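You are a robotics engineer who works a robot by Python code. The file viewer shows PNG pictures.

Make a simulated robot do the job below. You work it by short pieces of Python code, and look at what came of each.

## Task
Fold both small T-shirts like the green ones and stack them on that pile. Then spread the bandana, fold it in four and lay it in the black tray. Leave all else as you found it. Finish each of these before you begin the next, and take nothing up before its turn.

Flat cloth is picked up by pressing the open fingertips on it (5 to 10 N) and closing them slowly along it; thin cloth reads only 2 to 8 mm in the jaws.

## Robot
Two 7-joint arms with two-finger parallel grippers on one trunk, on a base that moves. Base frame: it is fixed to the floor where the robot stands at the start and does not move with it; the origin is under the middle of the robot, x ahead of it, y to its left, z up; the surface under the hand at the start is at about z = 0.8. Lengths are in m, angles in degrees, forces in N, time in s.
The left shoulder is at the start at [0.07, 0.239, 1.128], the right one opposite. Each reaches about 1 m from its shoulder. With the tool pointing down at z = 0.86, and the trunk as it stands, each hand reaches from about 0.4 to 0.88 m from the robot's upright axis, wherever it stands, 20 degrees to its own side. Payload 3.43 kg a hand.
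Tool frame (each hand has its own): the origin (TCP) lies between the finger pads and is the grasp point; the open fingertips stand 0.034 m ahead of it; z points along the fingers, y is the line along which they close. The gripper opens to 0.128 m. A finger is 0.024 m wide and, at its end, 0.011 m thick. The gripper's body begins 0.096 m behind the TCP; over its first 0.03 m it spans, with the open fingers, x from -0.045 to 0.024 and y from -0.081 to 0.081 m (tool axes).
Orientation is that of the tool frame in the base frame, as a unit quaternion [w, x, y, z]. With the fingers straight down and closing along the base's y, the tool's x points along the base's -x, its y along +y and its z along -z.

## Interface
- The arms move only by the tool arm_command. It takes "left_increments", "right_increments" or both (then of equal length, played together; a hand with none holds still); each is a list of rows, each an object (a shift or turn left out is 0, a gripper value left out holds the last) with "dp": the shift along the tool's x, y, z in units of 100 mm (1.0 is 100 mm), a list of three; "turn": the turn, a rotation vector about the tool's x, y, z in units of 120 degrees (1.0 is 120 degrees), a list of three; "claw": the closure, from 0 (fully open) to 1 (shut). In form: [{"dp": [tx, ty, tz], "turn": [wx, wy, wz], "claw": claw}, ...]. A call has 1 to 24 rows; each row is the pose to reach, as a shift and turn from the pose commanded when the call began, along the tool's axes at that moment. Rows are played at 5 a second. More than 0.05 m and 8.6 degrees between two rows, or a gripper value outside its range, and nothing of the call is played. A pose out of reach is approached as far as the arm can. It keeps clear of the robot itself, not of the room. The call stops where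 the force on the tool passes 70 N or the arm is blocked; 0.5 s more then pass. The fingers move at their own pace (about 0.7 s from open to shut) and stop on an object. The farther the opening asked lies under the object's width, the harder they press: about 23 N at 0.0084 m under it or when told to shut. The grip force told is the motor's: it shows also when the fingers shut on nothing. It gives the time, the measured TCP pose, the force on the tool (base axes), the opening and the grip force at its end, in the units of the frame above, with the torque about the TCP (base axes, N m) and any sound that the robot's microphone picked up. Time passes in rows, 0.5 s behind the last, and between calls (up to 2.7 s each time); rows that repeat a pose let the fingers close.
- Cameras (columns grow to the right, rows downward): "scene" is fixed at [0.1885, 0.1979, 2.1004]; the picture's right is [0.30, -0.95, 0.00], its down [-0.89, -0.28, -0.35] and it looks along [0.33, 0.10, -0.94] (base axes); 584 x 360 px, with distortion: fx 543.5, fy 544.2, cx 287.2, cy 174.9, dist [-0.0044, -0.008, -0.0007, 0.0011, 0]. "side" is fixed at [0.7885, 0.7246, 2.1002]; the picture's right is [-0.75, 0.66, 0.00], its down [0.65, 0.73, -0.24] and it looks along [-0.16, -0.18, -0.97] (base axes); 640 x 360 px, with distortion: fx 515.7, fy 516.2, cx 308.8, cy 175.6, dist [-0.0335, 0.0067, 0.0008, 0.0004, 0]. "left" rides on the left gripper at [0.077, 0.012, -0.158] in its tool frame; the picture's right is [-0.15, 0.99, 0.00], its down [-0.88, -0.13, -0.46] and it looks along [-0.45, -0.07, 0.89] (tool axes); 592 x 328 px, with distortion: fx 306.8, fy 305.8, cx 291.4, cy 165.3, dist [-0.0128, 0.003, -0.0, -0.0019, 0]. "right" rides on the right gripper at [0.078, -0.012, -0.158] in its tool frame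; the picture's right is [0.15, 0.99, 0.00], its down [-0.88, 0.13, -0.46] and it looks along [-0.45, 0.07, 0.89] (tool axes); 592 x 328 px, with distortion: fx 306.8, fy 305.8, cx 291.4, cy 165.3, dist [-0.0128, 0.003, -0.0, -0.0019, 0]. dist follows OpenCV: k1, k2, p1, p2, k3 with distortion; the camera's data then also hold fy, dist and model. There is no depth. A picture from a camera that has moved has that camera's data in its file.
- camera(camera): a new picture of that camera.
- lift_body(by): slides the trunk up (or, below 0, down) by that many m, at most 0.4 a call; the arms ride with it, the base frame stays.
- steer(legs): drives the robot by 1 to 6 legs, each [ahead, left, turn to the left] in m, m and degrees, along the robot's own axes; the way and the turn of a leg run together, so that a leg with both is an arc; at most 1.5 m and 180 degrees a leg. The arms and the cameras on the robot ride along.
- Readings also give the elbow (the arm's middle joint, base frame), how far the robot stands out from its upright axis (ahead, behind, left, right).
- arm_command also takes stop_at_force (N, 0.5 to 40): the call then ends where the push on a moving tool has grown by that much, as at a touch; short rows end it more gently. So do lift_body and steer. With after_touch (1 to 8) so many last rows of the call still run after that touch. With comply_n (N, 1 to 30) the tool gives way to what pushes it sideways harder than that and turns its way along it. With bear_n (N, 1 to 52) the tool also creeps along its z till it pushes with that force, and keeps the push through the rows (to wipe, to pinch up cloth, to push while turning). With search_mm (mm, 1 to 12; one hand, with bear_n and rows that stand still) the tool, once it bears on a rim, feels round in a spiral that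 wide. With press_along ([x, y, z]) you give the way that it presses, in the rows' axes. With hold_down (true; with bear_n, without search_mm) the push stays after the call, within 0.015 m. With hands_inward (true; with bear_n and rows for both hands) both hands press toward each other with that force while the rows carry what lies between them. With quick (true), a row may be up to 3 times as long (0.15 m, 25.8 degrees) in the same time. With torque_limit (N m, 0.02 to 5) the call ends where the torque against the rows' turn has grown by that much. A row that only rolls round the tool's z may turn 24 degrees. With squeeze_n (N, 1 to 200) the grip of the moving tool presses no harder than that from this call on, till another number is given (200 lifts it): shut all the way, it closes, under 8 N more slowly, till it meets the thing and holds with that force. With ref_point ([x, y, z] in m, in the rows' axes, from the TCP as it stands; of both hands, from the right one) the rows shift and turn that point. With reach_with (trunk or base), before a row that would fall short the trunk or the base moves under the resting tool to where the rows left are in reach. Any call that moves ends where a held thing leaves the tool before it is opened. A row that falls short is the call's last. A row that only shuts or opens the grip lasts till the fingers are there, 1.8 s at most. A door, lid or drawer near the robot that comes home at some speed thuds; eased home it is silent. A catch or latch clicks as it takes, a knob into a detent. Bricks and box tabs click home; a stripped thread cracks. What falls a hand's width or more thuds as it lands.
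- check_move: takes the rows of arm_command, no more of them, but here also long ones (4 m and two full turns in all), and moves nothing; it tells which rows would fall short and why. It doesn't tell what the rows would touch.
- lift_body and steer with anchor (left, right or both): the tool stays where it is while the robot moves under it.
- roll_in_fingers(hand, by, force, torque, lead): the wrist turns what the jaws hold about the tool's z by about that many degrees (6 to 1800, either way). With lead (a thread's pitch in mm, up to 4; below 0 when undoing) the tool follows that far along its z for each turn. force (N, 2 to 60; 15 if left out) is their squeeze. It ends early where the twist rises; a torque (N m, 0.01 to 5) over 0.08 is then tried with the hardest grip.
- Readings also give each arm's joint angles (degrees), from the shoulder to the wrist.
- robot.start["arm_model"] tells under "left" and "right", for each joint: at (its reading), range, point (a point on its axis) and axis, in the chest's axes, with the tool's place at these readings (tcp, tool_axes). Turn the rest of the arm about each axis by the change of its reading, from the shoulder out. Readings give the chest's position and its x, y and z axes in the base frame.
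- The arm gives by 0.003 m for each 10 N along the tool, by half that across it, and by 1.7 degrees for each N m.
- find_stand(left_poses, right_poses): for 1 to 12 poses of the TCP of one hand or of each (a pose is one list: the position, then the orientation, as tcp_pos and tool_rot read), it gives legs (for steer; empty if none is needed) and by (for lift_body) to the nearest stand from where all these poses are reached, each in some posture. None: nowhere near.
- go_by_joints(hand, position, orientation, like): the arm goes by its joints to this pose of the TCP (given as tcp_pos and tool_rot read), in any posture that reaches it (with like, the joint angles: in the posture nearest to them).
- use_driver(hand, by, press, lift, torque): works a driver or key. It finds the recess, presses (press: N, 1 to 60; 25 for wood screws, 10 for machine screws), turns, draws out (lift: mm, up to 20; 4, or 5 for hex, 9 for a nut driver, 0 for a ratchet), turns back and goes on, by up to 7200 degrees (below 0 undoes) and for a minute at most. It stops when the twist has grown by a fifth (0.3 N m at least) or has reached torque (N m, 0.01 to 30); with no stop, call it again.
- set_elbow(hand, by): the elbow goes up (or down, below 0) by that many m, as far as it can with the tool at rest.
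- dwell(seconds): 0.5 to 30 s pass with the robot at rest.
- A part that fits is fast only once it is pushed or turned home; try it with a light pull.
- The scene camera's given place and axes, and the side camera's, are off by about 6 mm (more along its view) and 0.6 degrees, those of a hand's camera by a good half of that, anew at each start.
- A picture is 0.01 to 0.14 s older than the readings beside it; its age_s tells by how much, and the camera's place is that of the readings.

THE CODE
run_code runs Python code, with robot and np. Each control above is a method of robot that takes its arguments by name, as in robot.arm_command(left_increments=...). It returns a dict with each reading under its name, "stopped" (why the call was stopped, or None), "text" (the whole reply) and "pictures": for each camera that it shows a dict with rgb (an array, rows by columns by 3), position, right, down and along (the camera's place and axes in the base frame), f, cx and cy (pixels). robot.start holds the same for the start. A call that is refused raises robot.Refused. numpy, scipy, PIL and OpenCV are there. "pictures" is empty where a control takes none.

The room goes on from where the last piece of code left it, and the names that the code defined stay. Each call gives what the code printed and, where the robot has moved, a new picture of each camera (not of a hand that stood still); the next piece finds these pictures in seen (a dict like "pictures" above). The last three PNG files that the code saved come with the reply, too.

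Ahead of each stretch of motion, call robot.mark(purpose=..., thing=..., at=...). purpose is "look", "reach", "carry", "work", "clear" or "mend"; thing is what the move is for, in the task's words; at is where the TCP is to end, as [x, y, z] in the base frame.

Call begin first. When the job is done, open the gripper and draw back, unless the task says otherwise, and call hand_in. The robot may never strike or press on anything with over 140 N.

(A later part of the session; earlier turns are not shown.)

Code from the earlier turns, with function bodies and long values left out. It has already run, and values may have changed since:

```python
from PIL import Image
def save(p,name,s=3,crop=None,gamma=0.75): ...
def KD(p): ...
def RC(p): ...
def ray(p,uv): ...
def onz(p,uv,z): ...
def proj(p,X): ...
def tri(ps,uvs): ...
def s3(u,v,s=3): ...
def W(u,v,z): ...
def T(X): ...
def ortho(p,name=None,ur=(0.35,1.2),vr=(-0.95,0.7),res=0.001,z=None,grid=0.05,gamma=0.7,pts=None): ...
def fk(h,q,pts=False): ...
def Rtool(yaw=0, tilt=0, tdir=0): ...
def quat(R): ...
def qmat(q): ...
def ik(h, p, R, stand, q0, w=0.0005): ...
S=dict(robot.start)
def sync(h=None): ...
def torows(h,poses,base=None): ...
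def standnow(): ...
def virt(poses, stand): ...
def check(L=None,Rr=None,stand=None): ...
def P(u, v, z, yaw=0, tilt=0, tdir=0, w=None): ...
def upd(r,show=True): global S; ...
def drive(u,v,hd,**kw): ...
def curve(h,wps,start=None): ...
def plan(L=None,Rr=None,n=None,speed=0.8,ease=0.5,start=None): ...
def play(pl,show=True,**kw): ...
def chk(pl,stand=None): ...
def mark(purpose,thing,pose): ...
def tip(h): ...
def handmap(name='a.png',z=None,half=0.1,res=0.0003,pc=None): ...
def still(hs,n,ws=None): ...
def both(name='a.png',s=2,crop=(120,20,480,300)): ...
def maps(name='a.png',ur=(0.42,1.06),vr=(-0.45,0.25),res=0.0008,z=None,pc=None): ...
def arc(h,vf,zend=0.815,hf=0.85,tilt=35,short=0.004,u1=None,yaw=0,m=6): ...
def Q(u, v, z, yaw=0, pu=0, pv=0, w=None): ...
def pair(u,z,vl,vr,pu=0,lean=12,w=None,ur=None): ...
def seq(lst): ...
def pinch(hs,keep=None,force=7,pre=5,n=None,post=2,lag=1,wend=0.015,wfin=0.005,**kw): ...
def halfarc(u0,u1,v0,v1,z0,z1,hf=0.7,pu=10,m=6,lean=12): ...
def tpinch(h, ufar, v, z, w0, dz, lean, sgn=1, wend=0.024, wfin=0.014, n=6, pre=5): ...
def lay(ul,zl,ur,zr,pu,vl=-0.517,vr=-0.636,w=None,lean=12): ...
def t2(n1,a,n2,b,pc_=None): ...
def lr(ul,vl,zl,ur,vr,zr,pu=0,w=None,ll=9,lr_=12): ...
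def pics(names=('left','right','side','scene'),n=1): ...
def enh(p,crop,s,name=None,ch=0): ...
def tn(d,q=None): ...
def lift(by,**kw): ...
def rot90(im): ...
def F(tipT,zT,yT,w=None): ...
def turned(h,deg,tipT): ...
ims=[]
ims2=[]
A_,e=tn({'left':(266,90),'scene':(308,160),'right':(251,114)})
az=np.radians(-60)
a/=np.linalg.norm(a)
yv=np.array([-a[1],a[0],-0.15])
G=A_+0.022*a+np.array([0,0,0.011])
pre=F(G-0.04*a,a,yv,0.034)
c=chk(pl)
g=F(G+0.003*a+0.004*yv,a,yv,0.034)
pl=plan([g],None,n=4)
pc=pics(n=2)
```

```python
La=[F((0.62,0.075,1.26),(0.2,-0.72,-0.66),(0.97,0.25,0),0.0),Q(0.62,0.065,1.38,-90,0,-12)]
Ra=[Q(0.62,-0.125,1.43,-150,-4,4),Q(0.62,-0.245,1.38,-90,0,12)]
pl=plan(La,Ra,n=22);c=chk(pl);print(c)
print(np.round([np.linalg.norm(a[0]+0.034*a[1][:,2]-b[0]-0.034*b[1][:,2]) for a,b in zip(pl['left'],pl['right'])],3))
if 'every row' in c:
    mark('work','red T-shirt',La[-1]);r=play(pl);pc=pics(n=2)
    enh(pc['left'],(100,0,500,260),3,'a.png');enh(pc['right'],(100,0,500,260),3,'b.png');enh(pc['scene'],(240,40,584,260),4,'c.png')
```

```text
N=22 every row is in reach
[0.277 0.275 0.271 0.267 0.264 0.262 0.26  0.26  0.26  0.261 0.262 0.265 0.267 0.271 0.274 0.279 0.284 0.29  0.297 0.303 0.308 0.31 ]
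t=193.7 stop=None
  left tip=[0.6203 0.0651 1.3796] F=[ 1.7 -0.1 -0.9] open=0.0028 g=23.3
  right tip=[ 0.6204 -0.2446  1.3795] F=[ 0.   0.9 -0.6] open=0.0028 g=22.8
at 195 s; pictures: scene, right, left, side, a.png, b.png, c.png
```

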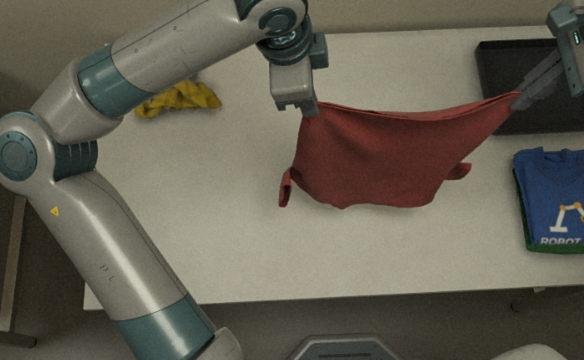

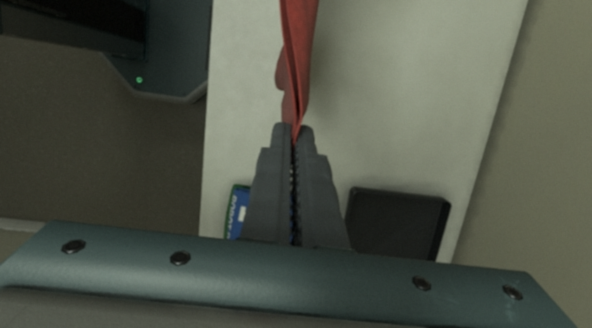

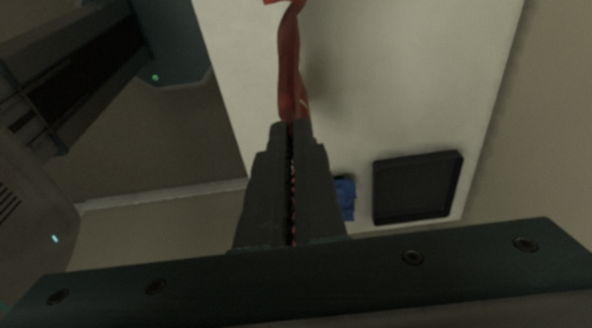

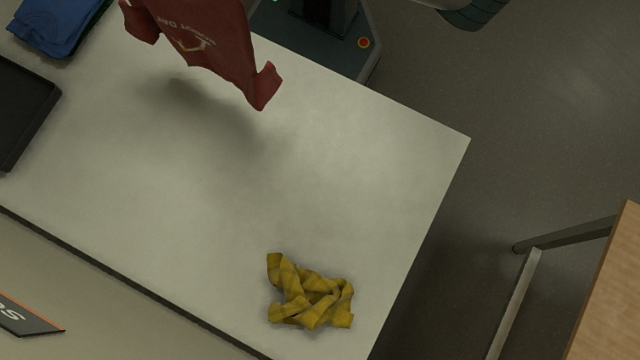

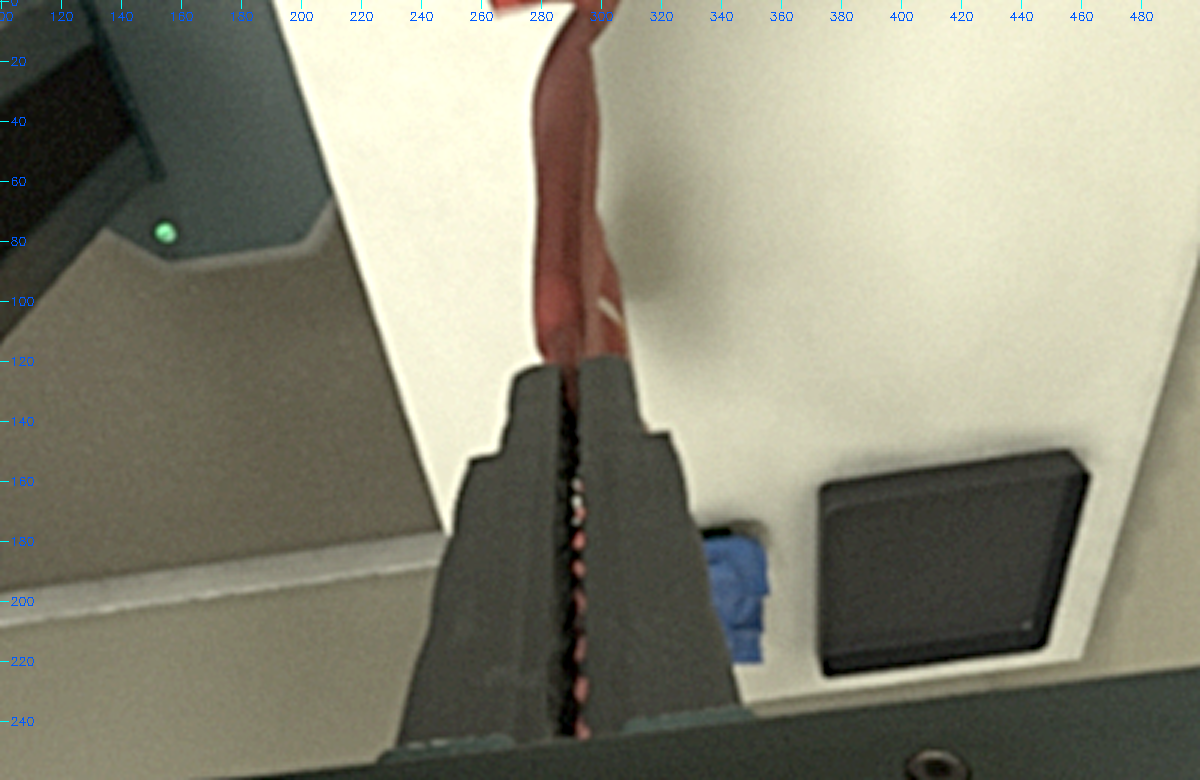

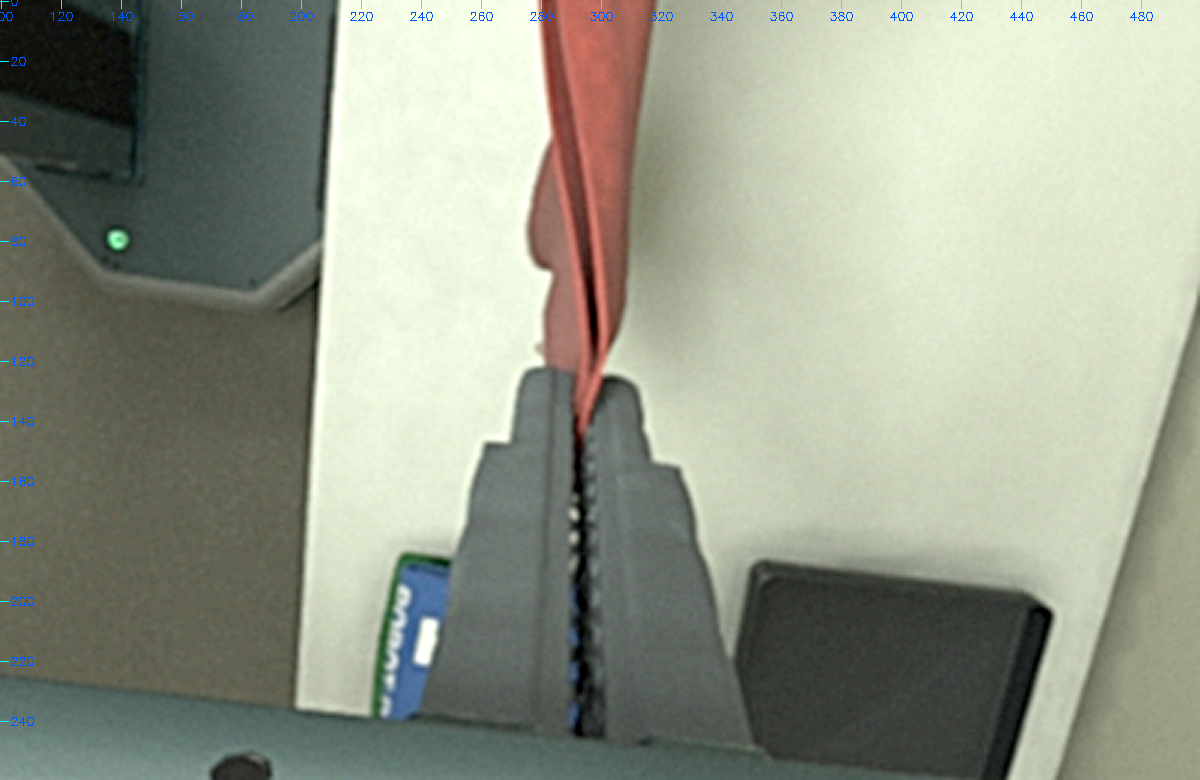

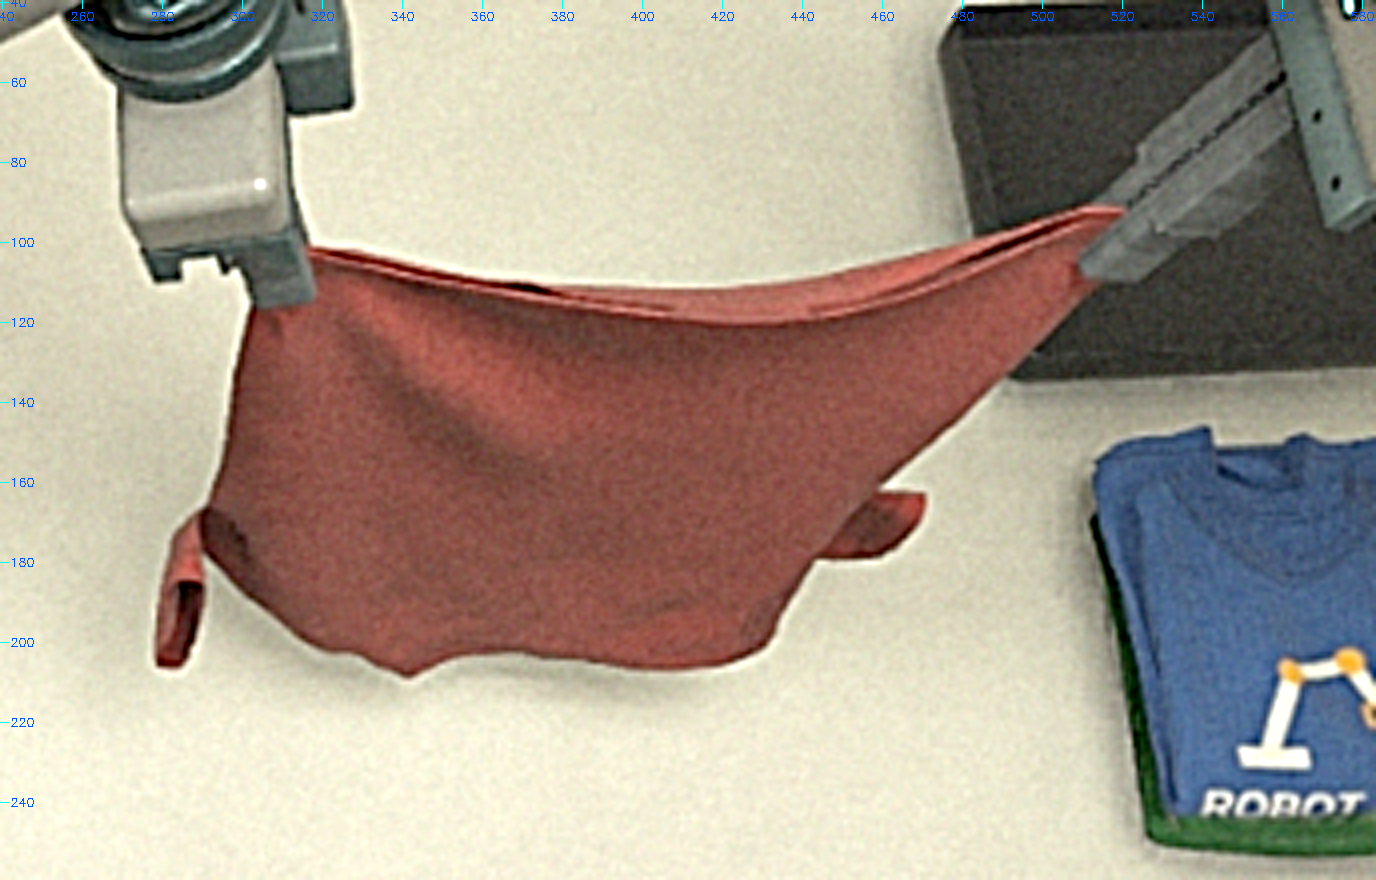

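```python
VC=-0.095;HW=0.163
def hem(u,z,pu,w=None,lean=6,hw=HW): return pair(u,z,VC+hw,VC-hw,pu,lean,w)
w0=[hem(0.55,1.36,-15),hem(0.45,1.31,-28)]
w1=[hem(0.47,1.275,-28),hem(0.60,1.18,-22),hem(0.75,1.04,-12),hem(0.88,0.905,-4),hem(0.945,0.822,0)]
for st in [(0.145,-0.09,0,1.15),(0.16,-0.09,0,1.15),(0.16,-0.09,0,1.2)]:
    print(st,check(*seq(w0+w1),st))
print(tn({'scene':(341,209),'side':(219,72)}),tn({'scene':(341,209),'side':(188,65)}))
enh(pc['side'],(110,0,300,125),7,'a.png')
```

```text
(0.145, -0.09, 0, 1.15) every row is in reach
(0.16, -0.09, 0, 1.15) every row is in reach
(0.16, -0.09, 0, 1.2) every row is in reach
(array([ 0.6021, -0.034 ,  0.9268]), [[6.4, -3.5], [6.7, 1.1]]) (array([ 0.615 , -0.0626,  0.9568]), [[20.2, -13.7], [22.9, 2.0]])
at 195 s; pictures: scene, side, a.png
```

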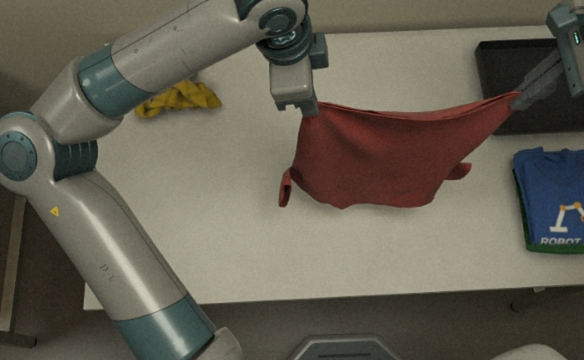

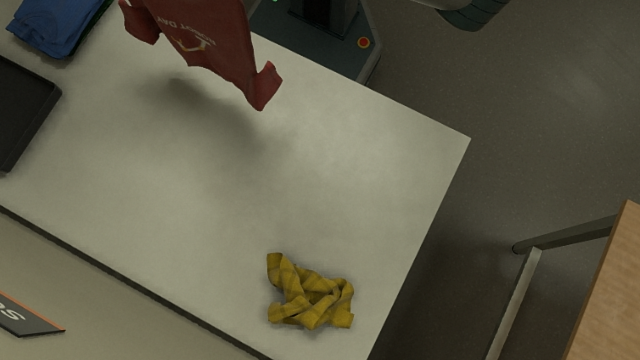

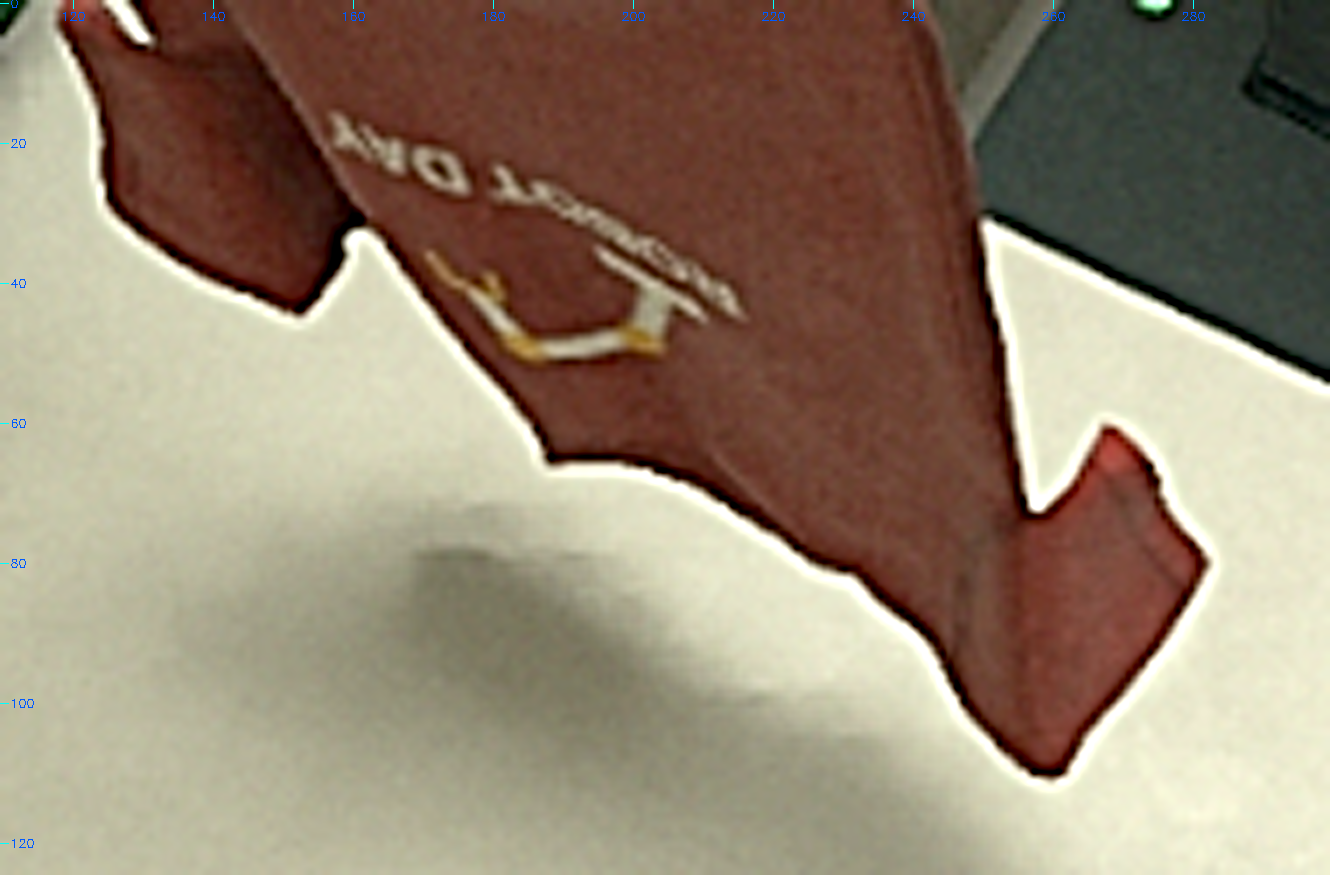

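```python
w1=[hem(0.50,1.205,-30),hem(0.62,1.12,-24),hem(0.76,1.0,-14),hem(0.88,0.89,-5),hem(0.945,0.824,0)]
c=check(*seq([hem(0.6,1.2,-10),hem(0.385,1.215,-35)]+w1),(0.15,-0.09,0,1.156));print(c)
if 'every row' in c:
    mark('carry','red T-shirt',hem(0.385,1.215,-35)[0])
    r=drive(0.15,-0.09,0)
    w=[hem(0.53,1.42,-18),hem(0.385,1.435,-35)]
    r=play(plan(*seq(w),speed=0.45));r=lift(-0.22)
    pc=pics(n=1);both('b.png',crop=(0,0,592,328),s=1.5)
```

```text
every row is in reach
t=197.0 stop=None
  left tip=[0.6624 0.0562 1.3814] F=[ 1.8  0.1 -1.1] open=0.0028 g=22.7
  right tip=[ 0.6647 -0.2538  1.3814] F=[ 0.6 -0.  -0.1] open=0.0028 g=22.8
stand [ 0.155 -0.088  0.     1.376]
t=200.6 stop=None
  left tip=[0.3877 0.068  1.4341] F=[ 2.1  0.1 -2.6] open=0.0028 g=22.6
  right tip=[ 0.3879 -0.2582  1.4342] F=[ 0.8 -0.2 -0.9] open=0.0028 g=23.1
t=204.2 stop=None
  left tip=[0.3868 0.0676 1.2148] F=[ 2.1 -0.4 -1.3] open=0.0028 g=23.2
  right tip=[ 0.3869 -0.2578  1.2149] F=[ 0.4  0.2 -0.7] open=0.0028 g=22.7
at 205 s; pictures: scene, right, left, side, b.png
```

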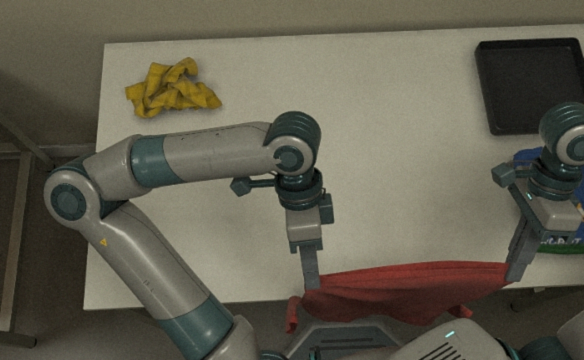

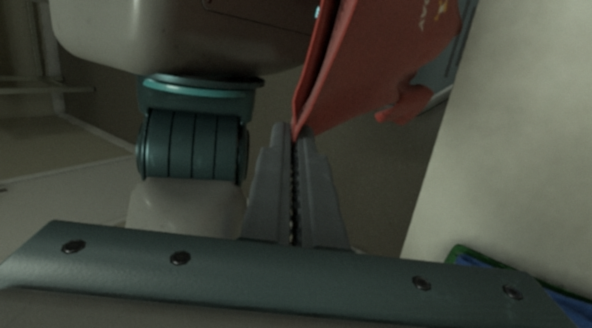

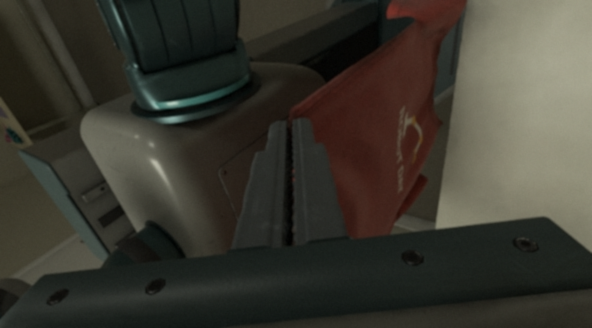

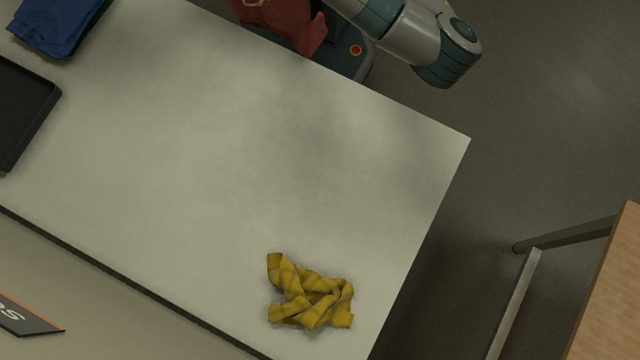

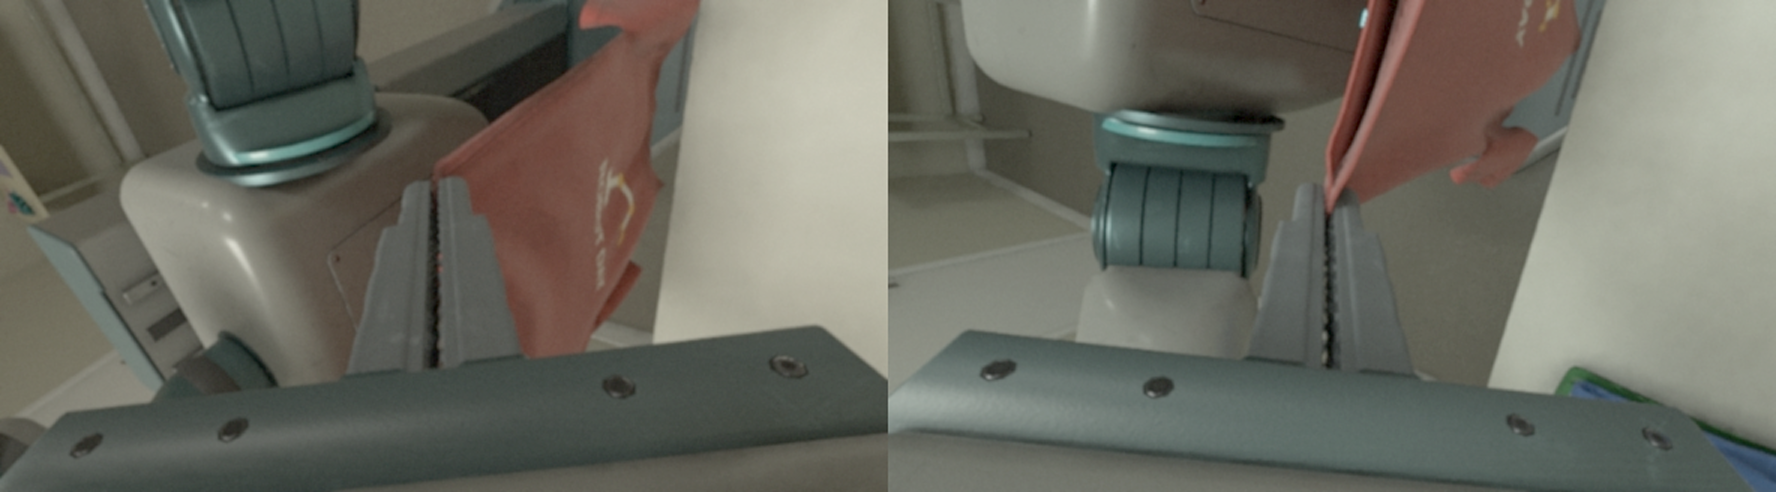

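```python
pl=plan(*seq(w1),n=24);c=chk(pl);print(c)
if 'every row' in c:
    mark('carry','red T-shirt',w1[-1][0]);r=play(pl);maps();both('b.png',crop=(0,0,592,328),s=1.5)
```

```text
N=24 every row is in reach
t=210.3 stop=None
  left tip=[0.9446 0.0672 0.8224] F=[ 1.7 -0.3 -0.4] open=0.0028 g=23.1
  right tip=[ 0.946  -0.2585  0.8241] F=[-0.9  0.8 -0.7] open=0.0028 g=22.9
at 211 s; pictures: scene, right, left, side, a.png, b.png
```

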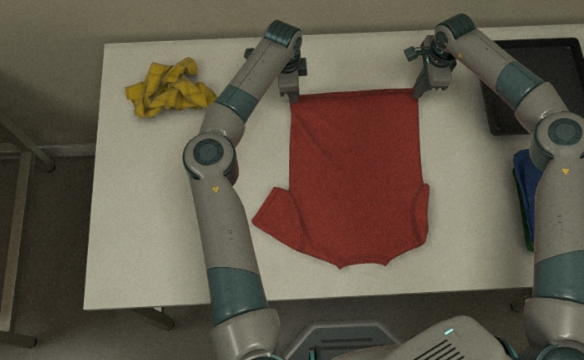

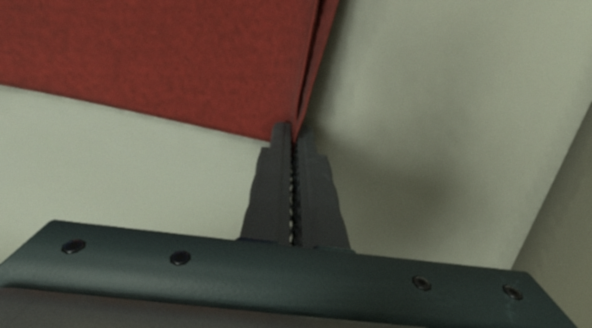

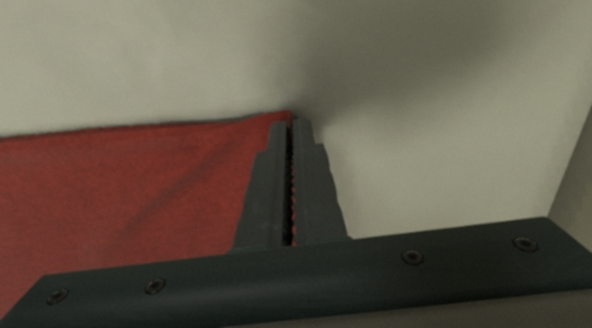

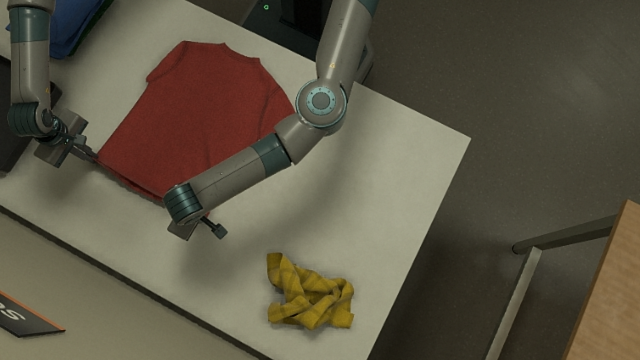

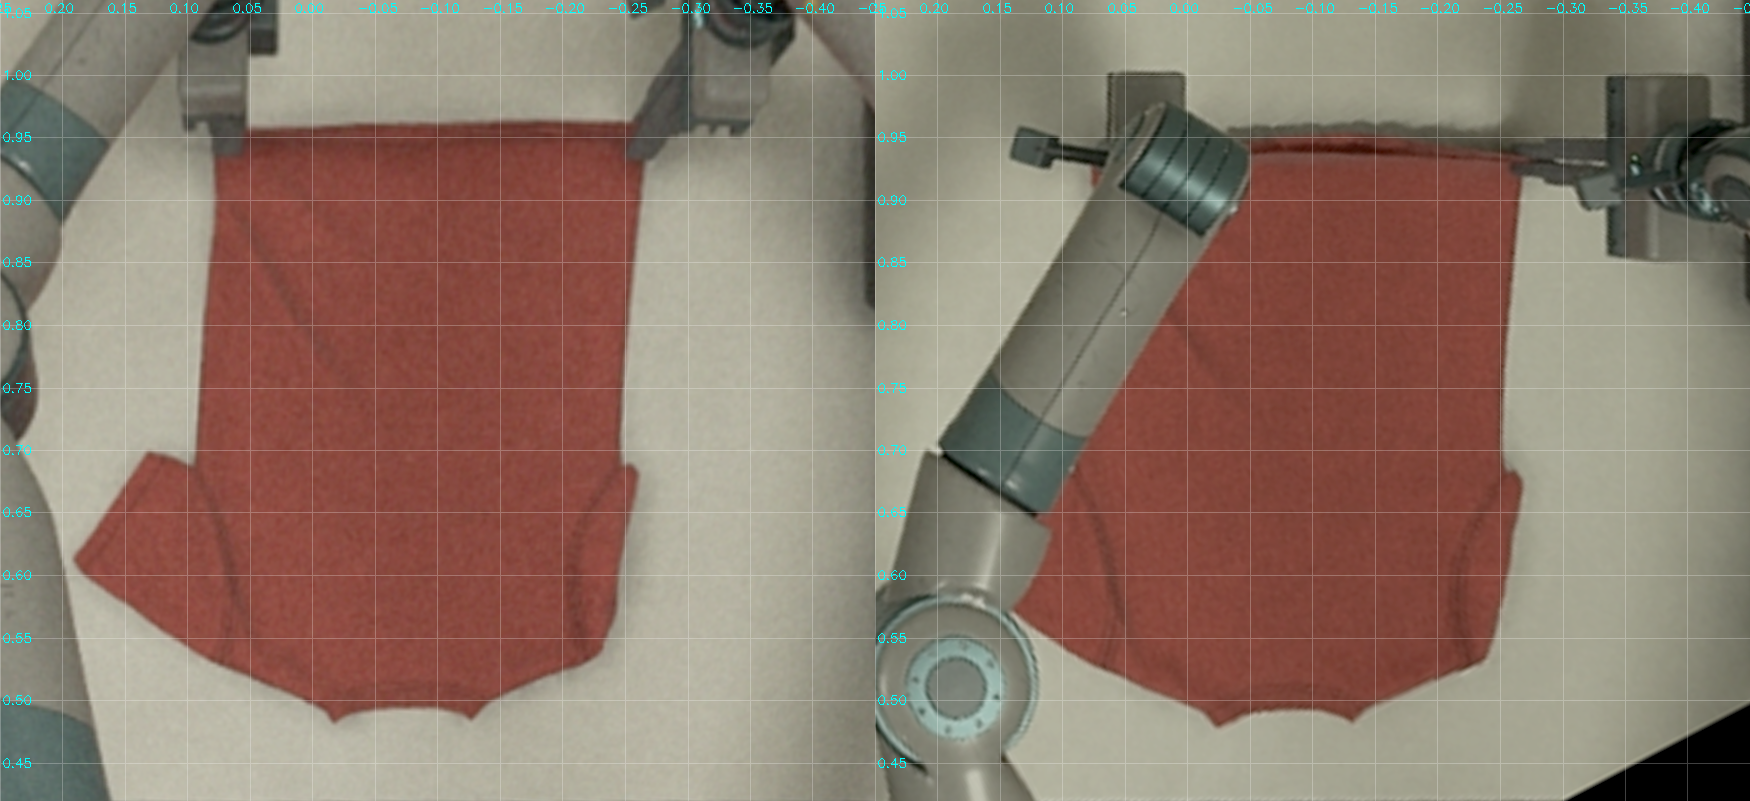

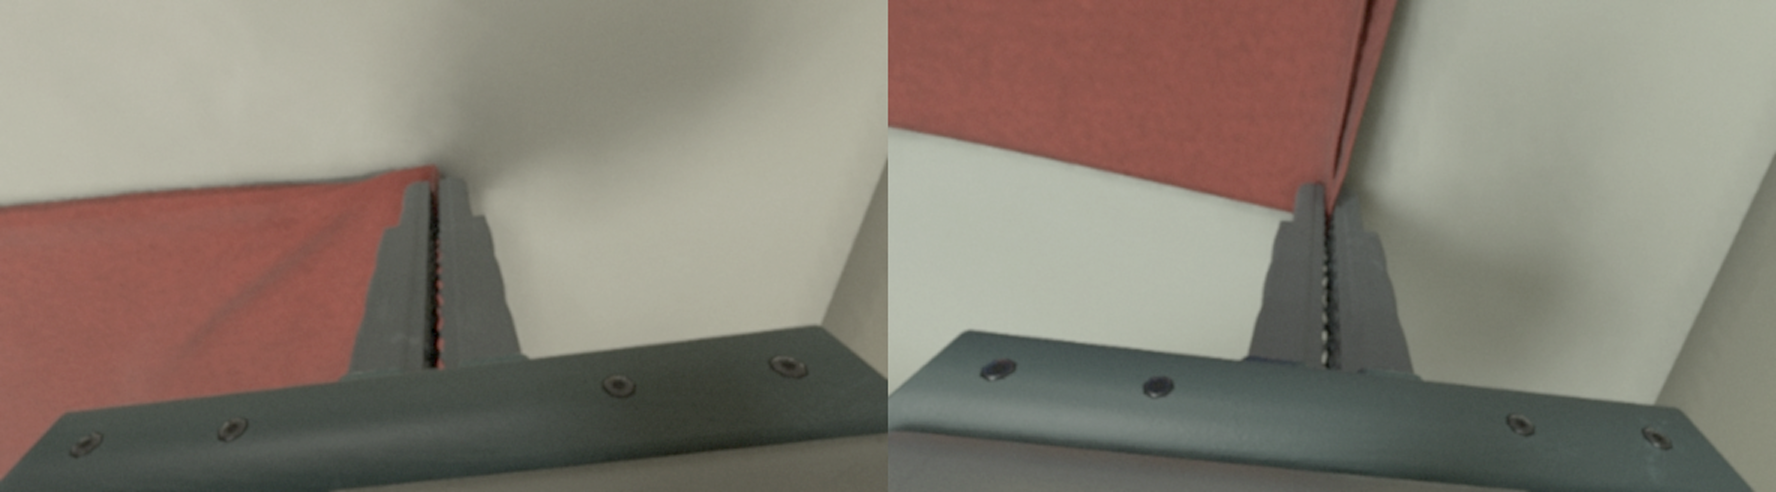

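```python
VC=-0.078
w=[hem(0.951,0.813,-4,w=0.0,hw=0.164),hem(0.96,0.815,-3,w=0.026,hw=0.164),hem(0.972,0.84,3,w=0.032,hw=0.164),hem(0.955,0.875,3,w=0.032,hw=0.164)]
pl=plan(*seq(w),n=12);c=chk(pl);print(c)
if 'every row' in c:
    mark('clear','red T-shirt',w[-1][0]);r=play(pl);maps();both('b.png',crop=(0,0,592,328),s=1.5)
```

```text
N=12 every row is in reach
t=213.7 stop=None
  left tip=[0.9547 0.0861 0.8729] F=[ 1.1 -0.4 -0.8] open=0.0314 g=0.1
  right tip=[ 0.9564 -0.2419  0.8743] F=[ 0.5  0.7 -0.7] open=0.0314 g=0.1
at 214 s; pictures: scene, right, left, side, a.png, b.png
```

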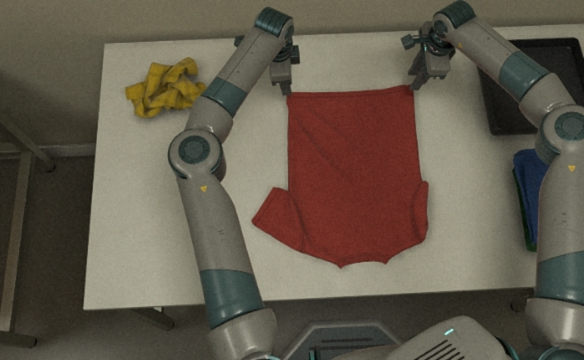

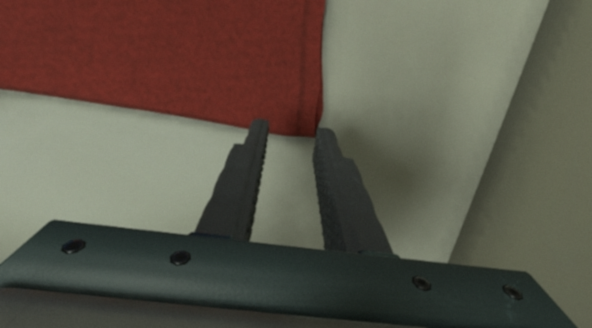

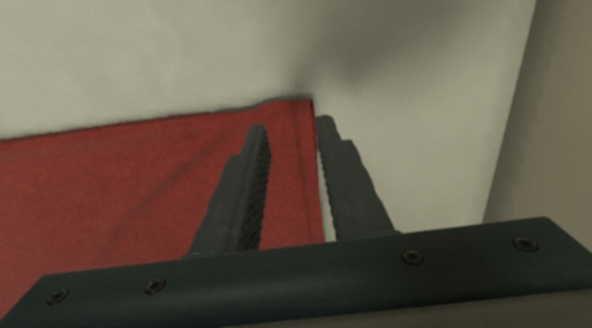

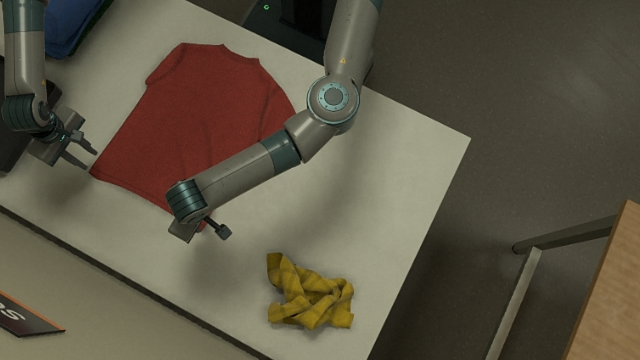

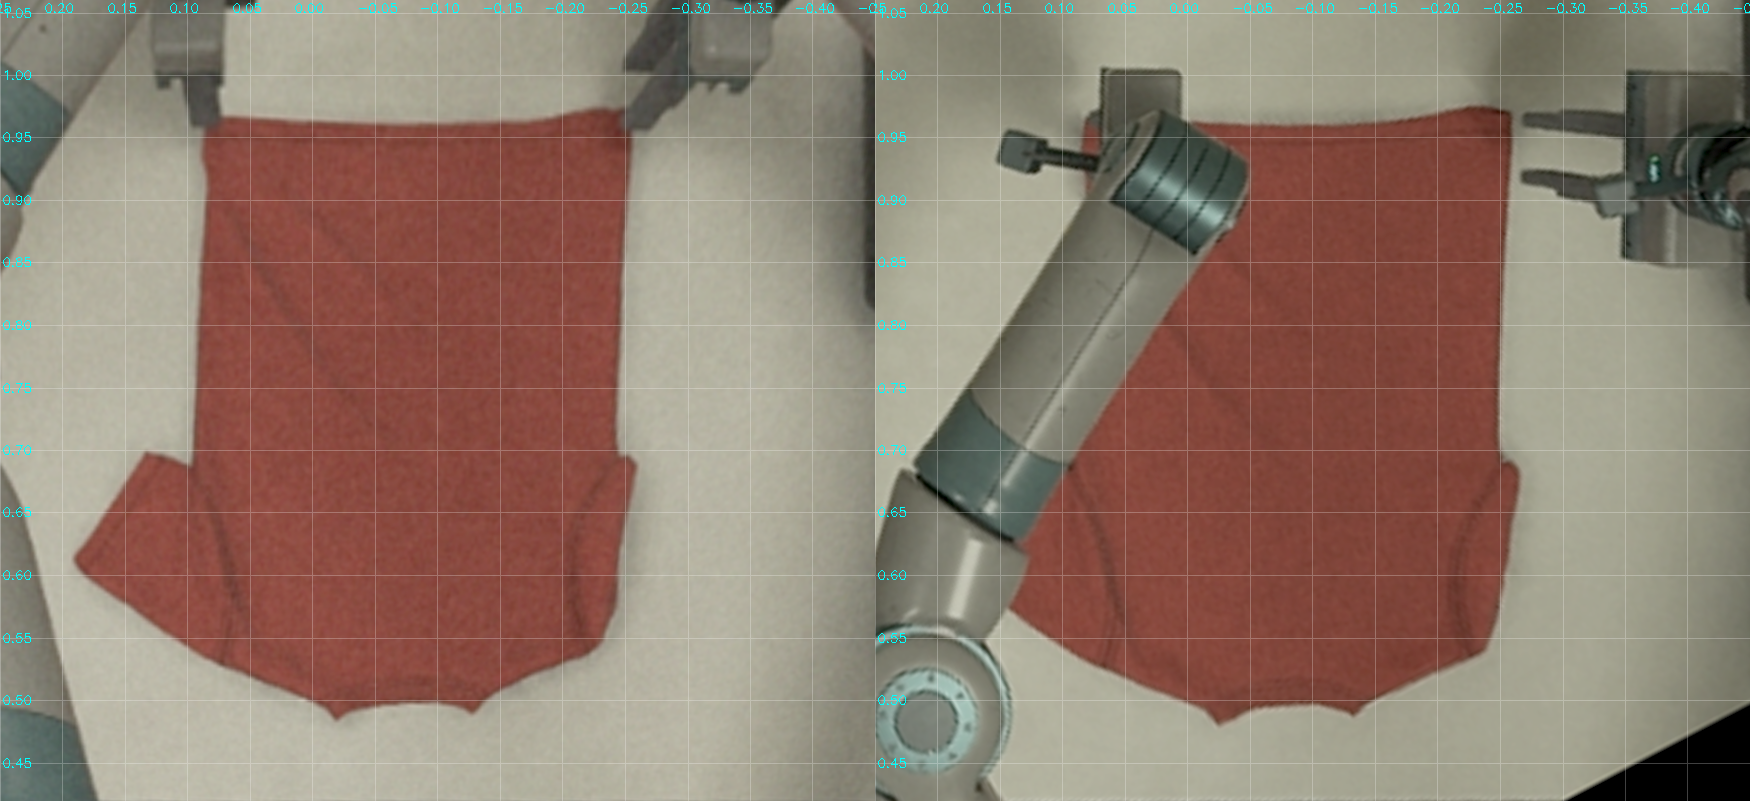

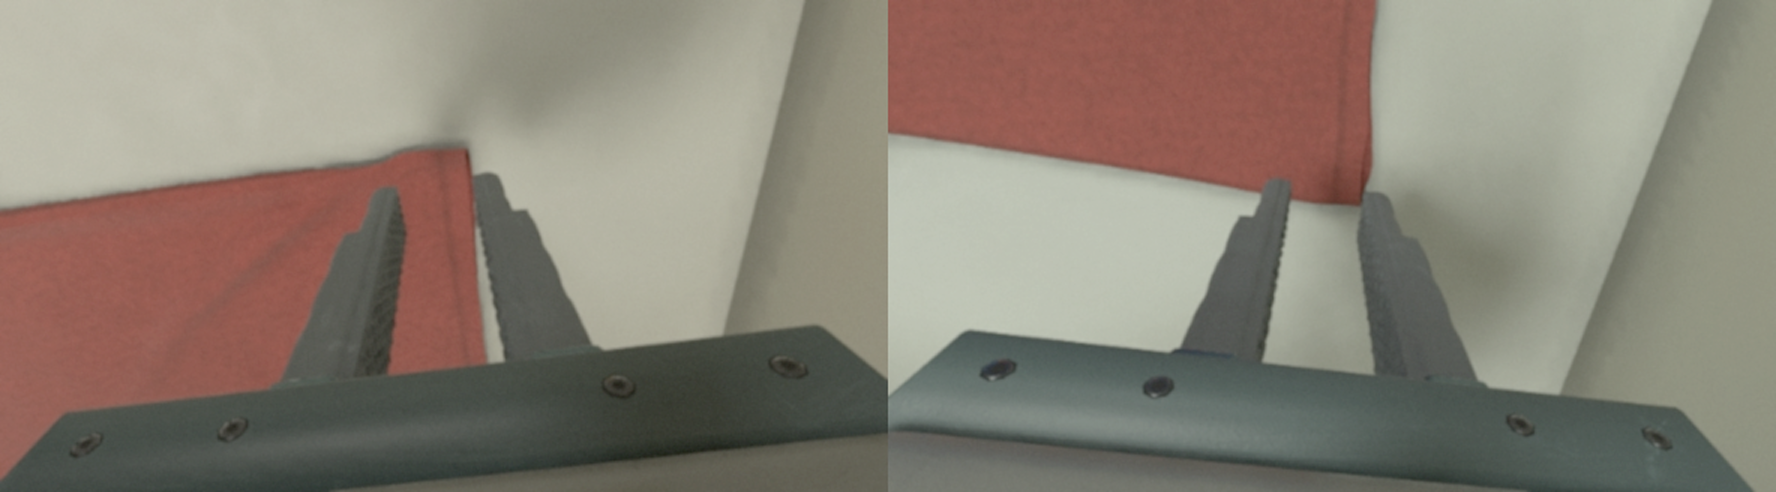

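```python
sync()
Lr=[P(0.7,-0.1,0.88,-45),P(0.6,-0.222,0.85),P(0.6,-0.222,0.805),P(0.6,-0.17,0.85,0,12,-90),P(0.6,-0.13,0.825,0,25,-90),P(0.6,-0.08,0.83,0,14,90)]
Rr2=[P(0.955,-0.235,0.86,-45),P(0.955,-0.23,0.85),P(0.955,-0.23,0.803),P(0.955,-0.18,0.85,0,12,-90),P(0.955,-0.15,0.822,0,25,-90),P(0.955,-0.1,0.83,0,14,90)]
print(check(Lr,Rr2))
L1=[P(0.95,0.06,0.9),P(0.95,0.06,0.803),P(0.95,0.01,0.85,0,12,90),P(0.95,-0.02,0.82,0,25,90),P(0.95,-0.07,0.83,0,14,-90)]
R1=[P(0.615,0.155,0.9),P(0.615,0.155,0.803),P(0.615,0.02,0.92,0,12,90),P(0.615,-0.1,0.82,0,25,90),P(0.615,-0.17,0.83,0,14,-90)]
for st in [None,(0.17,0.05,0,1.156),(0.24,0.068,-20.4,1.156)]: print(st,check(L1,R1,st))
print(check(Rr2[1:],Lr[1:],(0.24,0.068,-20.4,1.156)))
```

```text
right hand would fall short: row 5, 6 (row 5: the arm is stretched; short by 0.033 m and 9.0 degrees; another posture of the arm reaches the last pose; with reach_with the robot looks for a place from which the rows are in reach)
None left hand would fall short: row 2, 4, 5 (row 2: the arm would meet the other arm; short by 0.085 m and 1.0 degrees; another posture of the arm reaches the last pose; with reach_with the robot looks for a place from which the rows are in reach)
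right hand would fall short: row 1, 2 (row 1: the arm would meet the other arm; short by 0.034 m and 6.0 degrees; another posture of the arm reaches the last pose; with reach_with the robot looks for a place from which the rows are in reach)
(0.17, 0.05, 0, 1.156) left hand would fall short: row 3, 4, 5 (row 3: the arm would meet the other arm; short by 0.042 m and 8.0 degrees; no clear posture reaches the last pose from here; it does with the base 0.1 m ahead and 0.0 to the left; it does with the tool turned by [10.0, -27.0, 7.0] degrees about the base axes; with reach_with the robot looks for a place from which the rows are in reach)
right hand would fall short: row 3, 4 (row 3: the arm would meet the other arm; short by 0.105 m and 8.0 degrees; another posture of the arm reaches the last pose; with reach_with the robot looks for a place from which the rows are in reach)
(0.24, 0.068, -20.4, 1.156) every row is in reach
every row is in reach
at 214 s; pictures: scene, side
```

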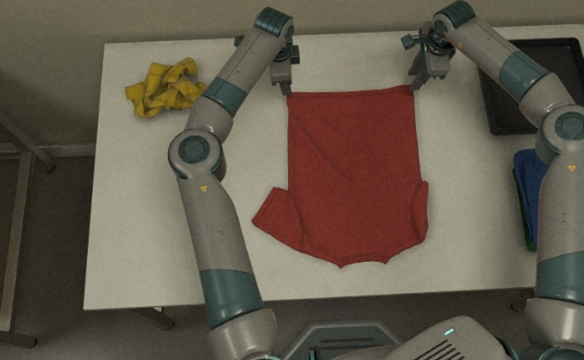

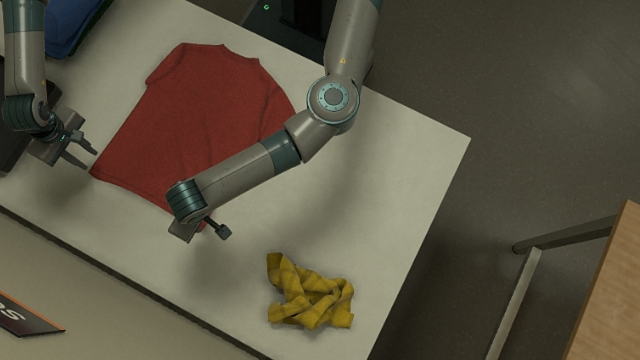

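```python
ST=(0.24,0.06,-20.4,standnow()[3])
gl=P(0.953,-0.228,0.87,w=0.032);gr=P(0.603,-0.222,0.87,w=0.04)
la,ra=virt([gl,gr],ST)
pl=plan([la],[ra]);c=chk(pl);print(c,T(la[0]),T(ra[0]))
if 'every row' in c:
    mark('reach','red T-shirt',gr);r=play(pl);r=drive(*ST[:3])
    maps();handmap('b.png',z=0.804,half=0.12,res=0.0003)
```

```text
N=18 every row is in reach [ 0.9242 -0.1091  0.904 ] [ 0.5941 -0.2255  0.904 ]
t=218.8 stop=None
  left tip=[ 0.9251 -0.1093  0.8708] F=[ 0.9 -0.1 -0.9] open=0.0314 g=0.0
  right tip=[ 0.5942 -0.225   0.8704] F=[ 0.7  0.8 -0.3] open=0.0403 g=0.1
t=220.8 stop=None
  left tip=[ 0.9519 -0.2343  0.8701] F=[ 1.1 -0.5 -0.6] open=0.0314 g=0.0
  right tip=[ 0.6018 -0.2254  0.8704] F=[ 0.   0.6 -1.2] open=0.0403 g=0.0
stand [  0.234   0.061 -20.8     1.155]
at 221 s; pictures: scene, right, left, side, a.png, b.png
```

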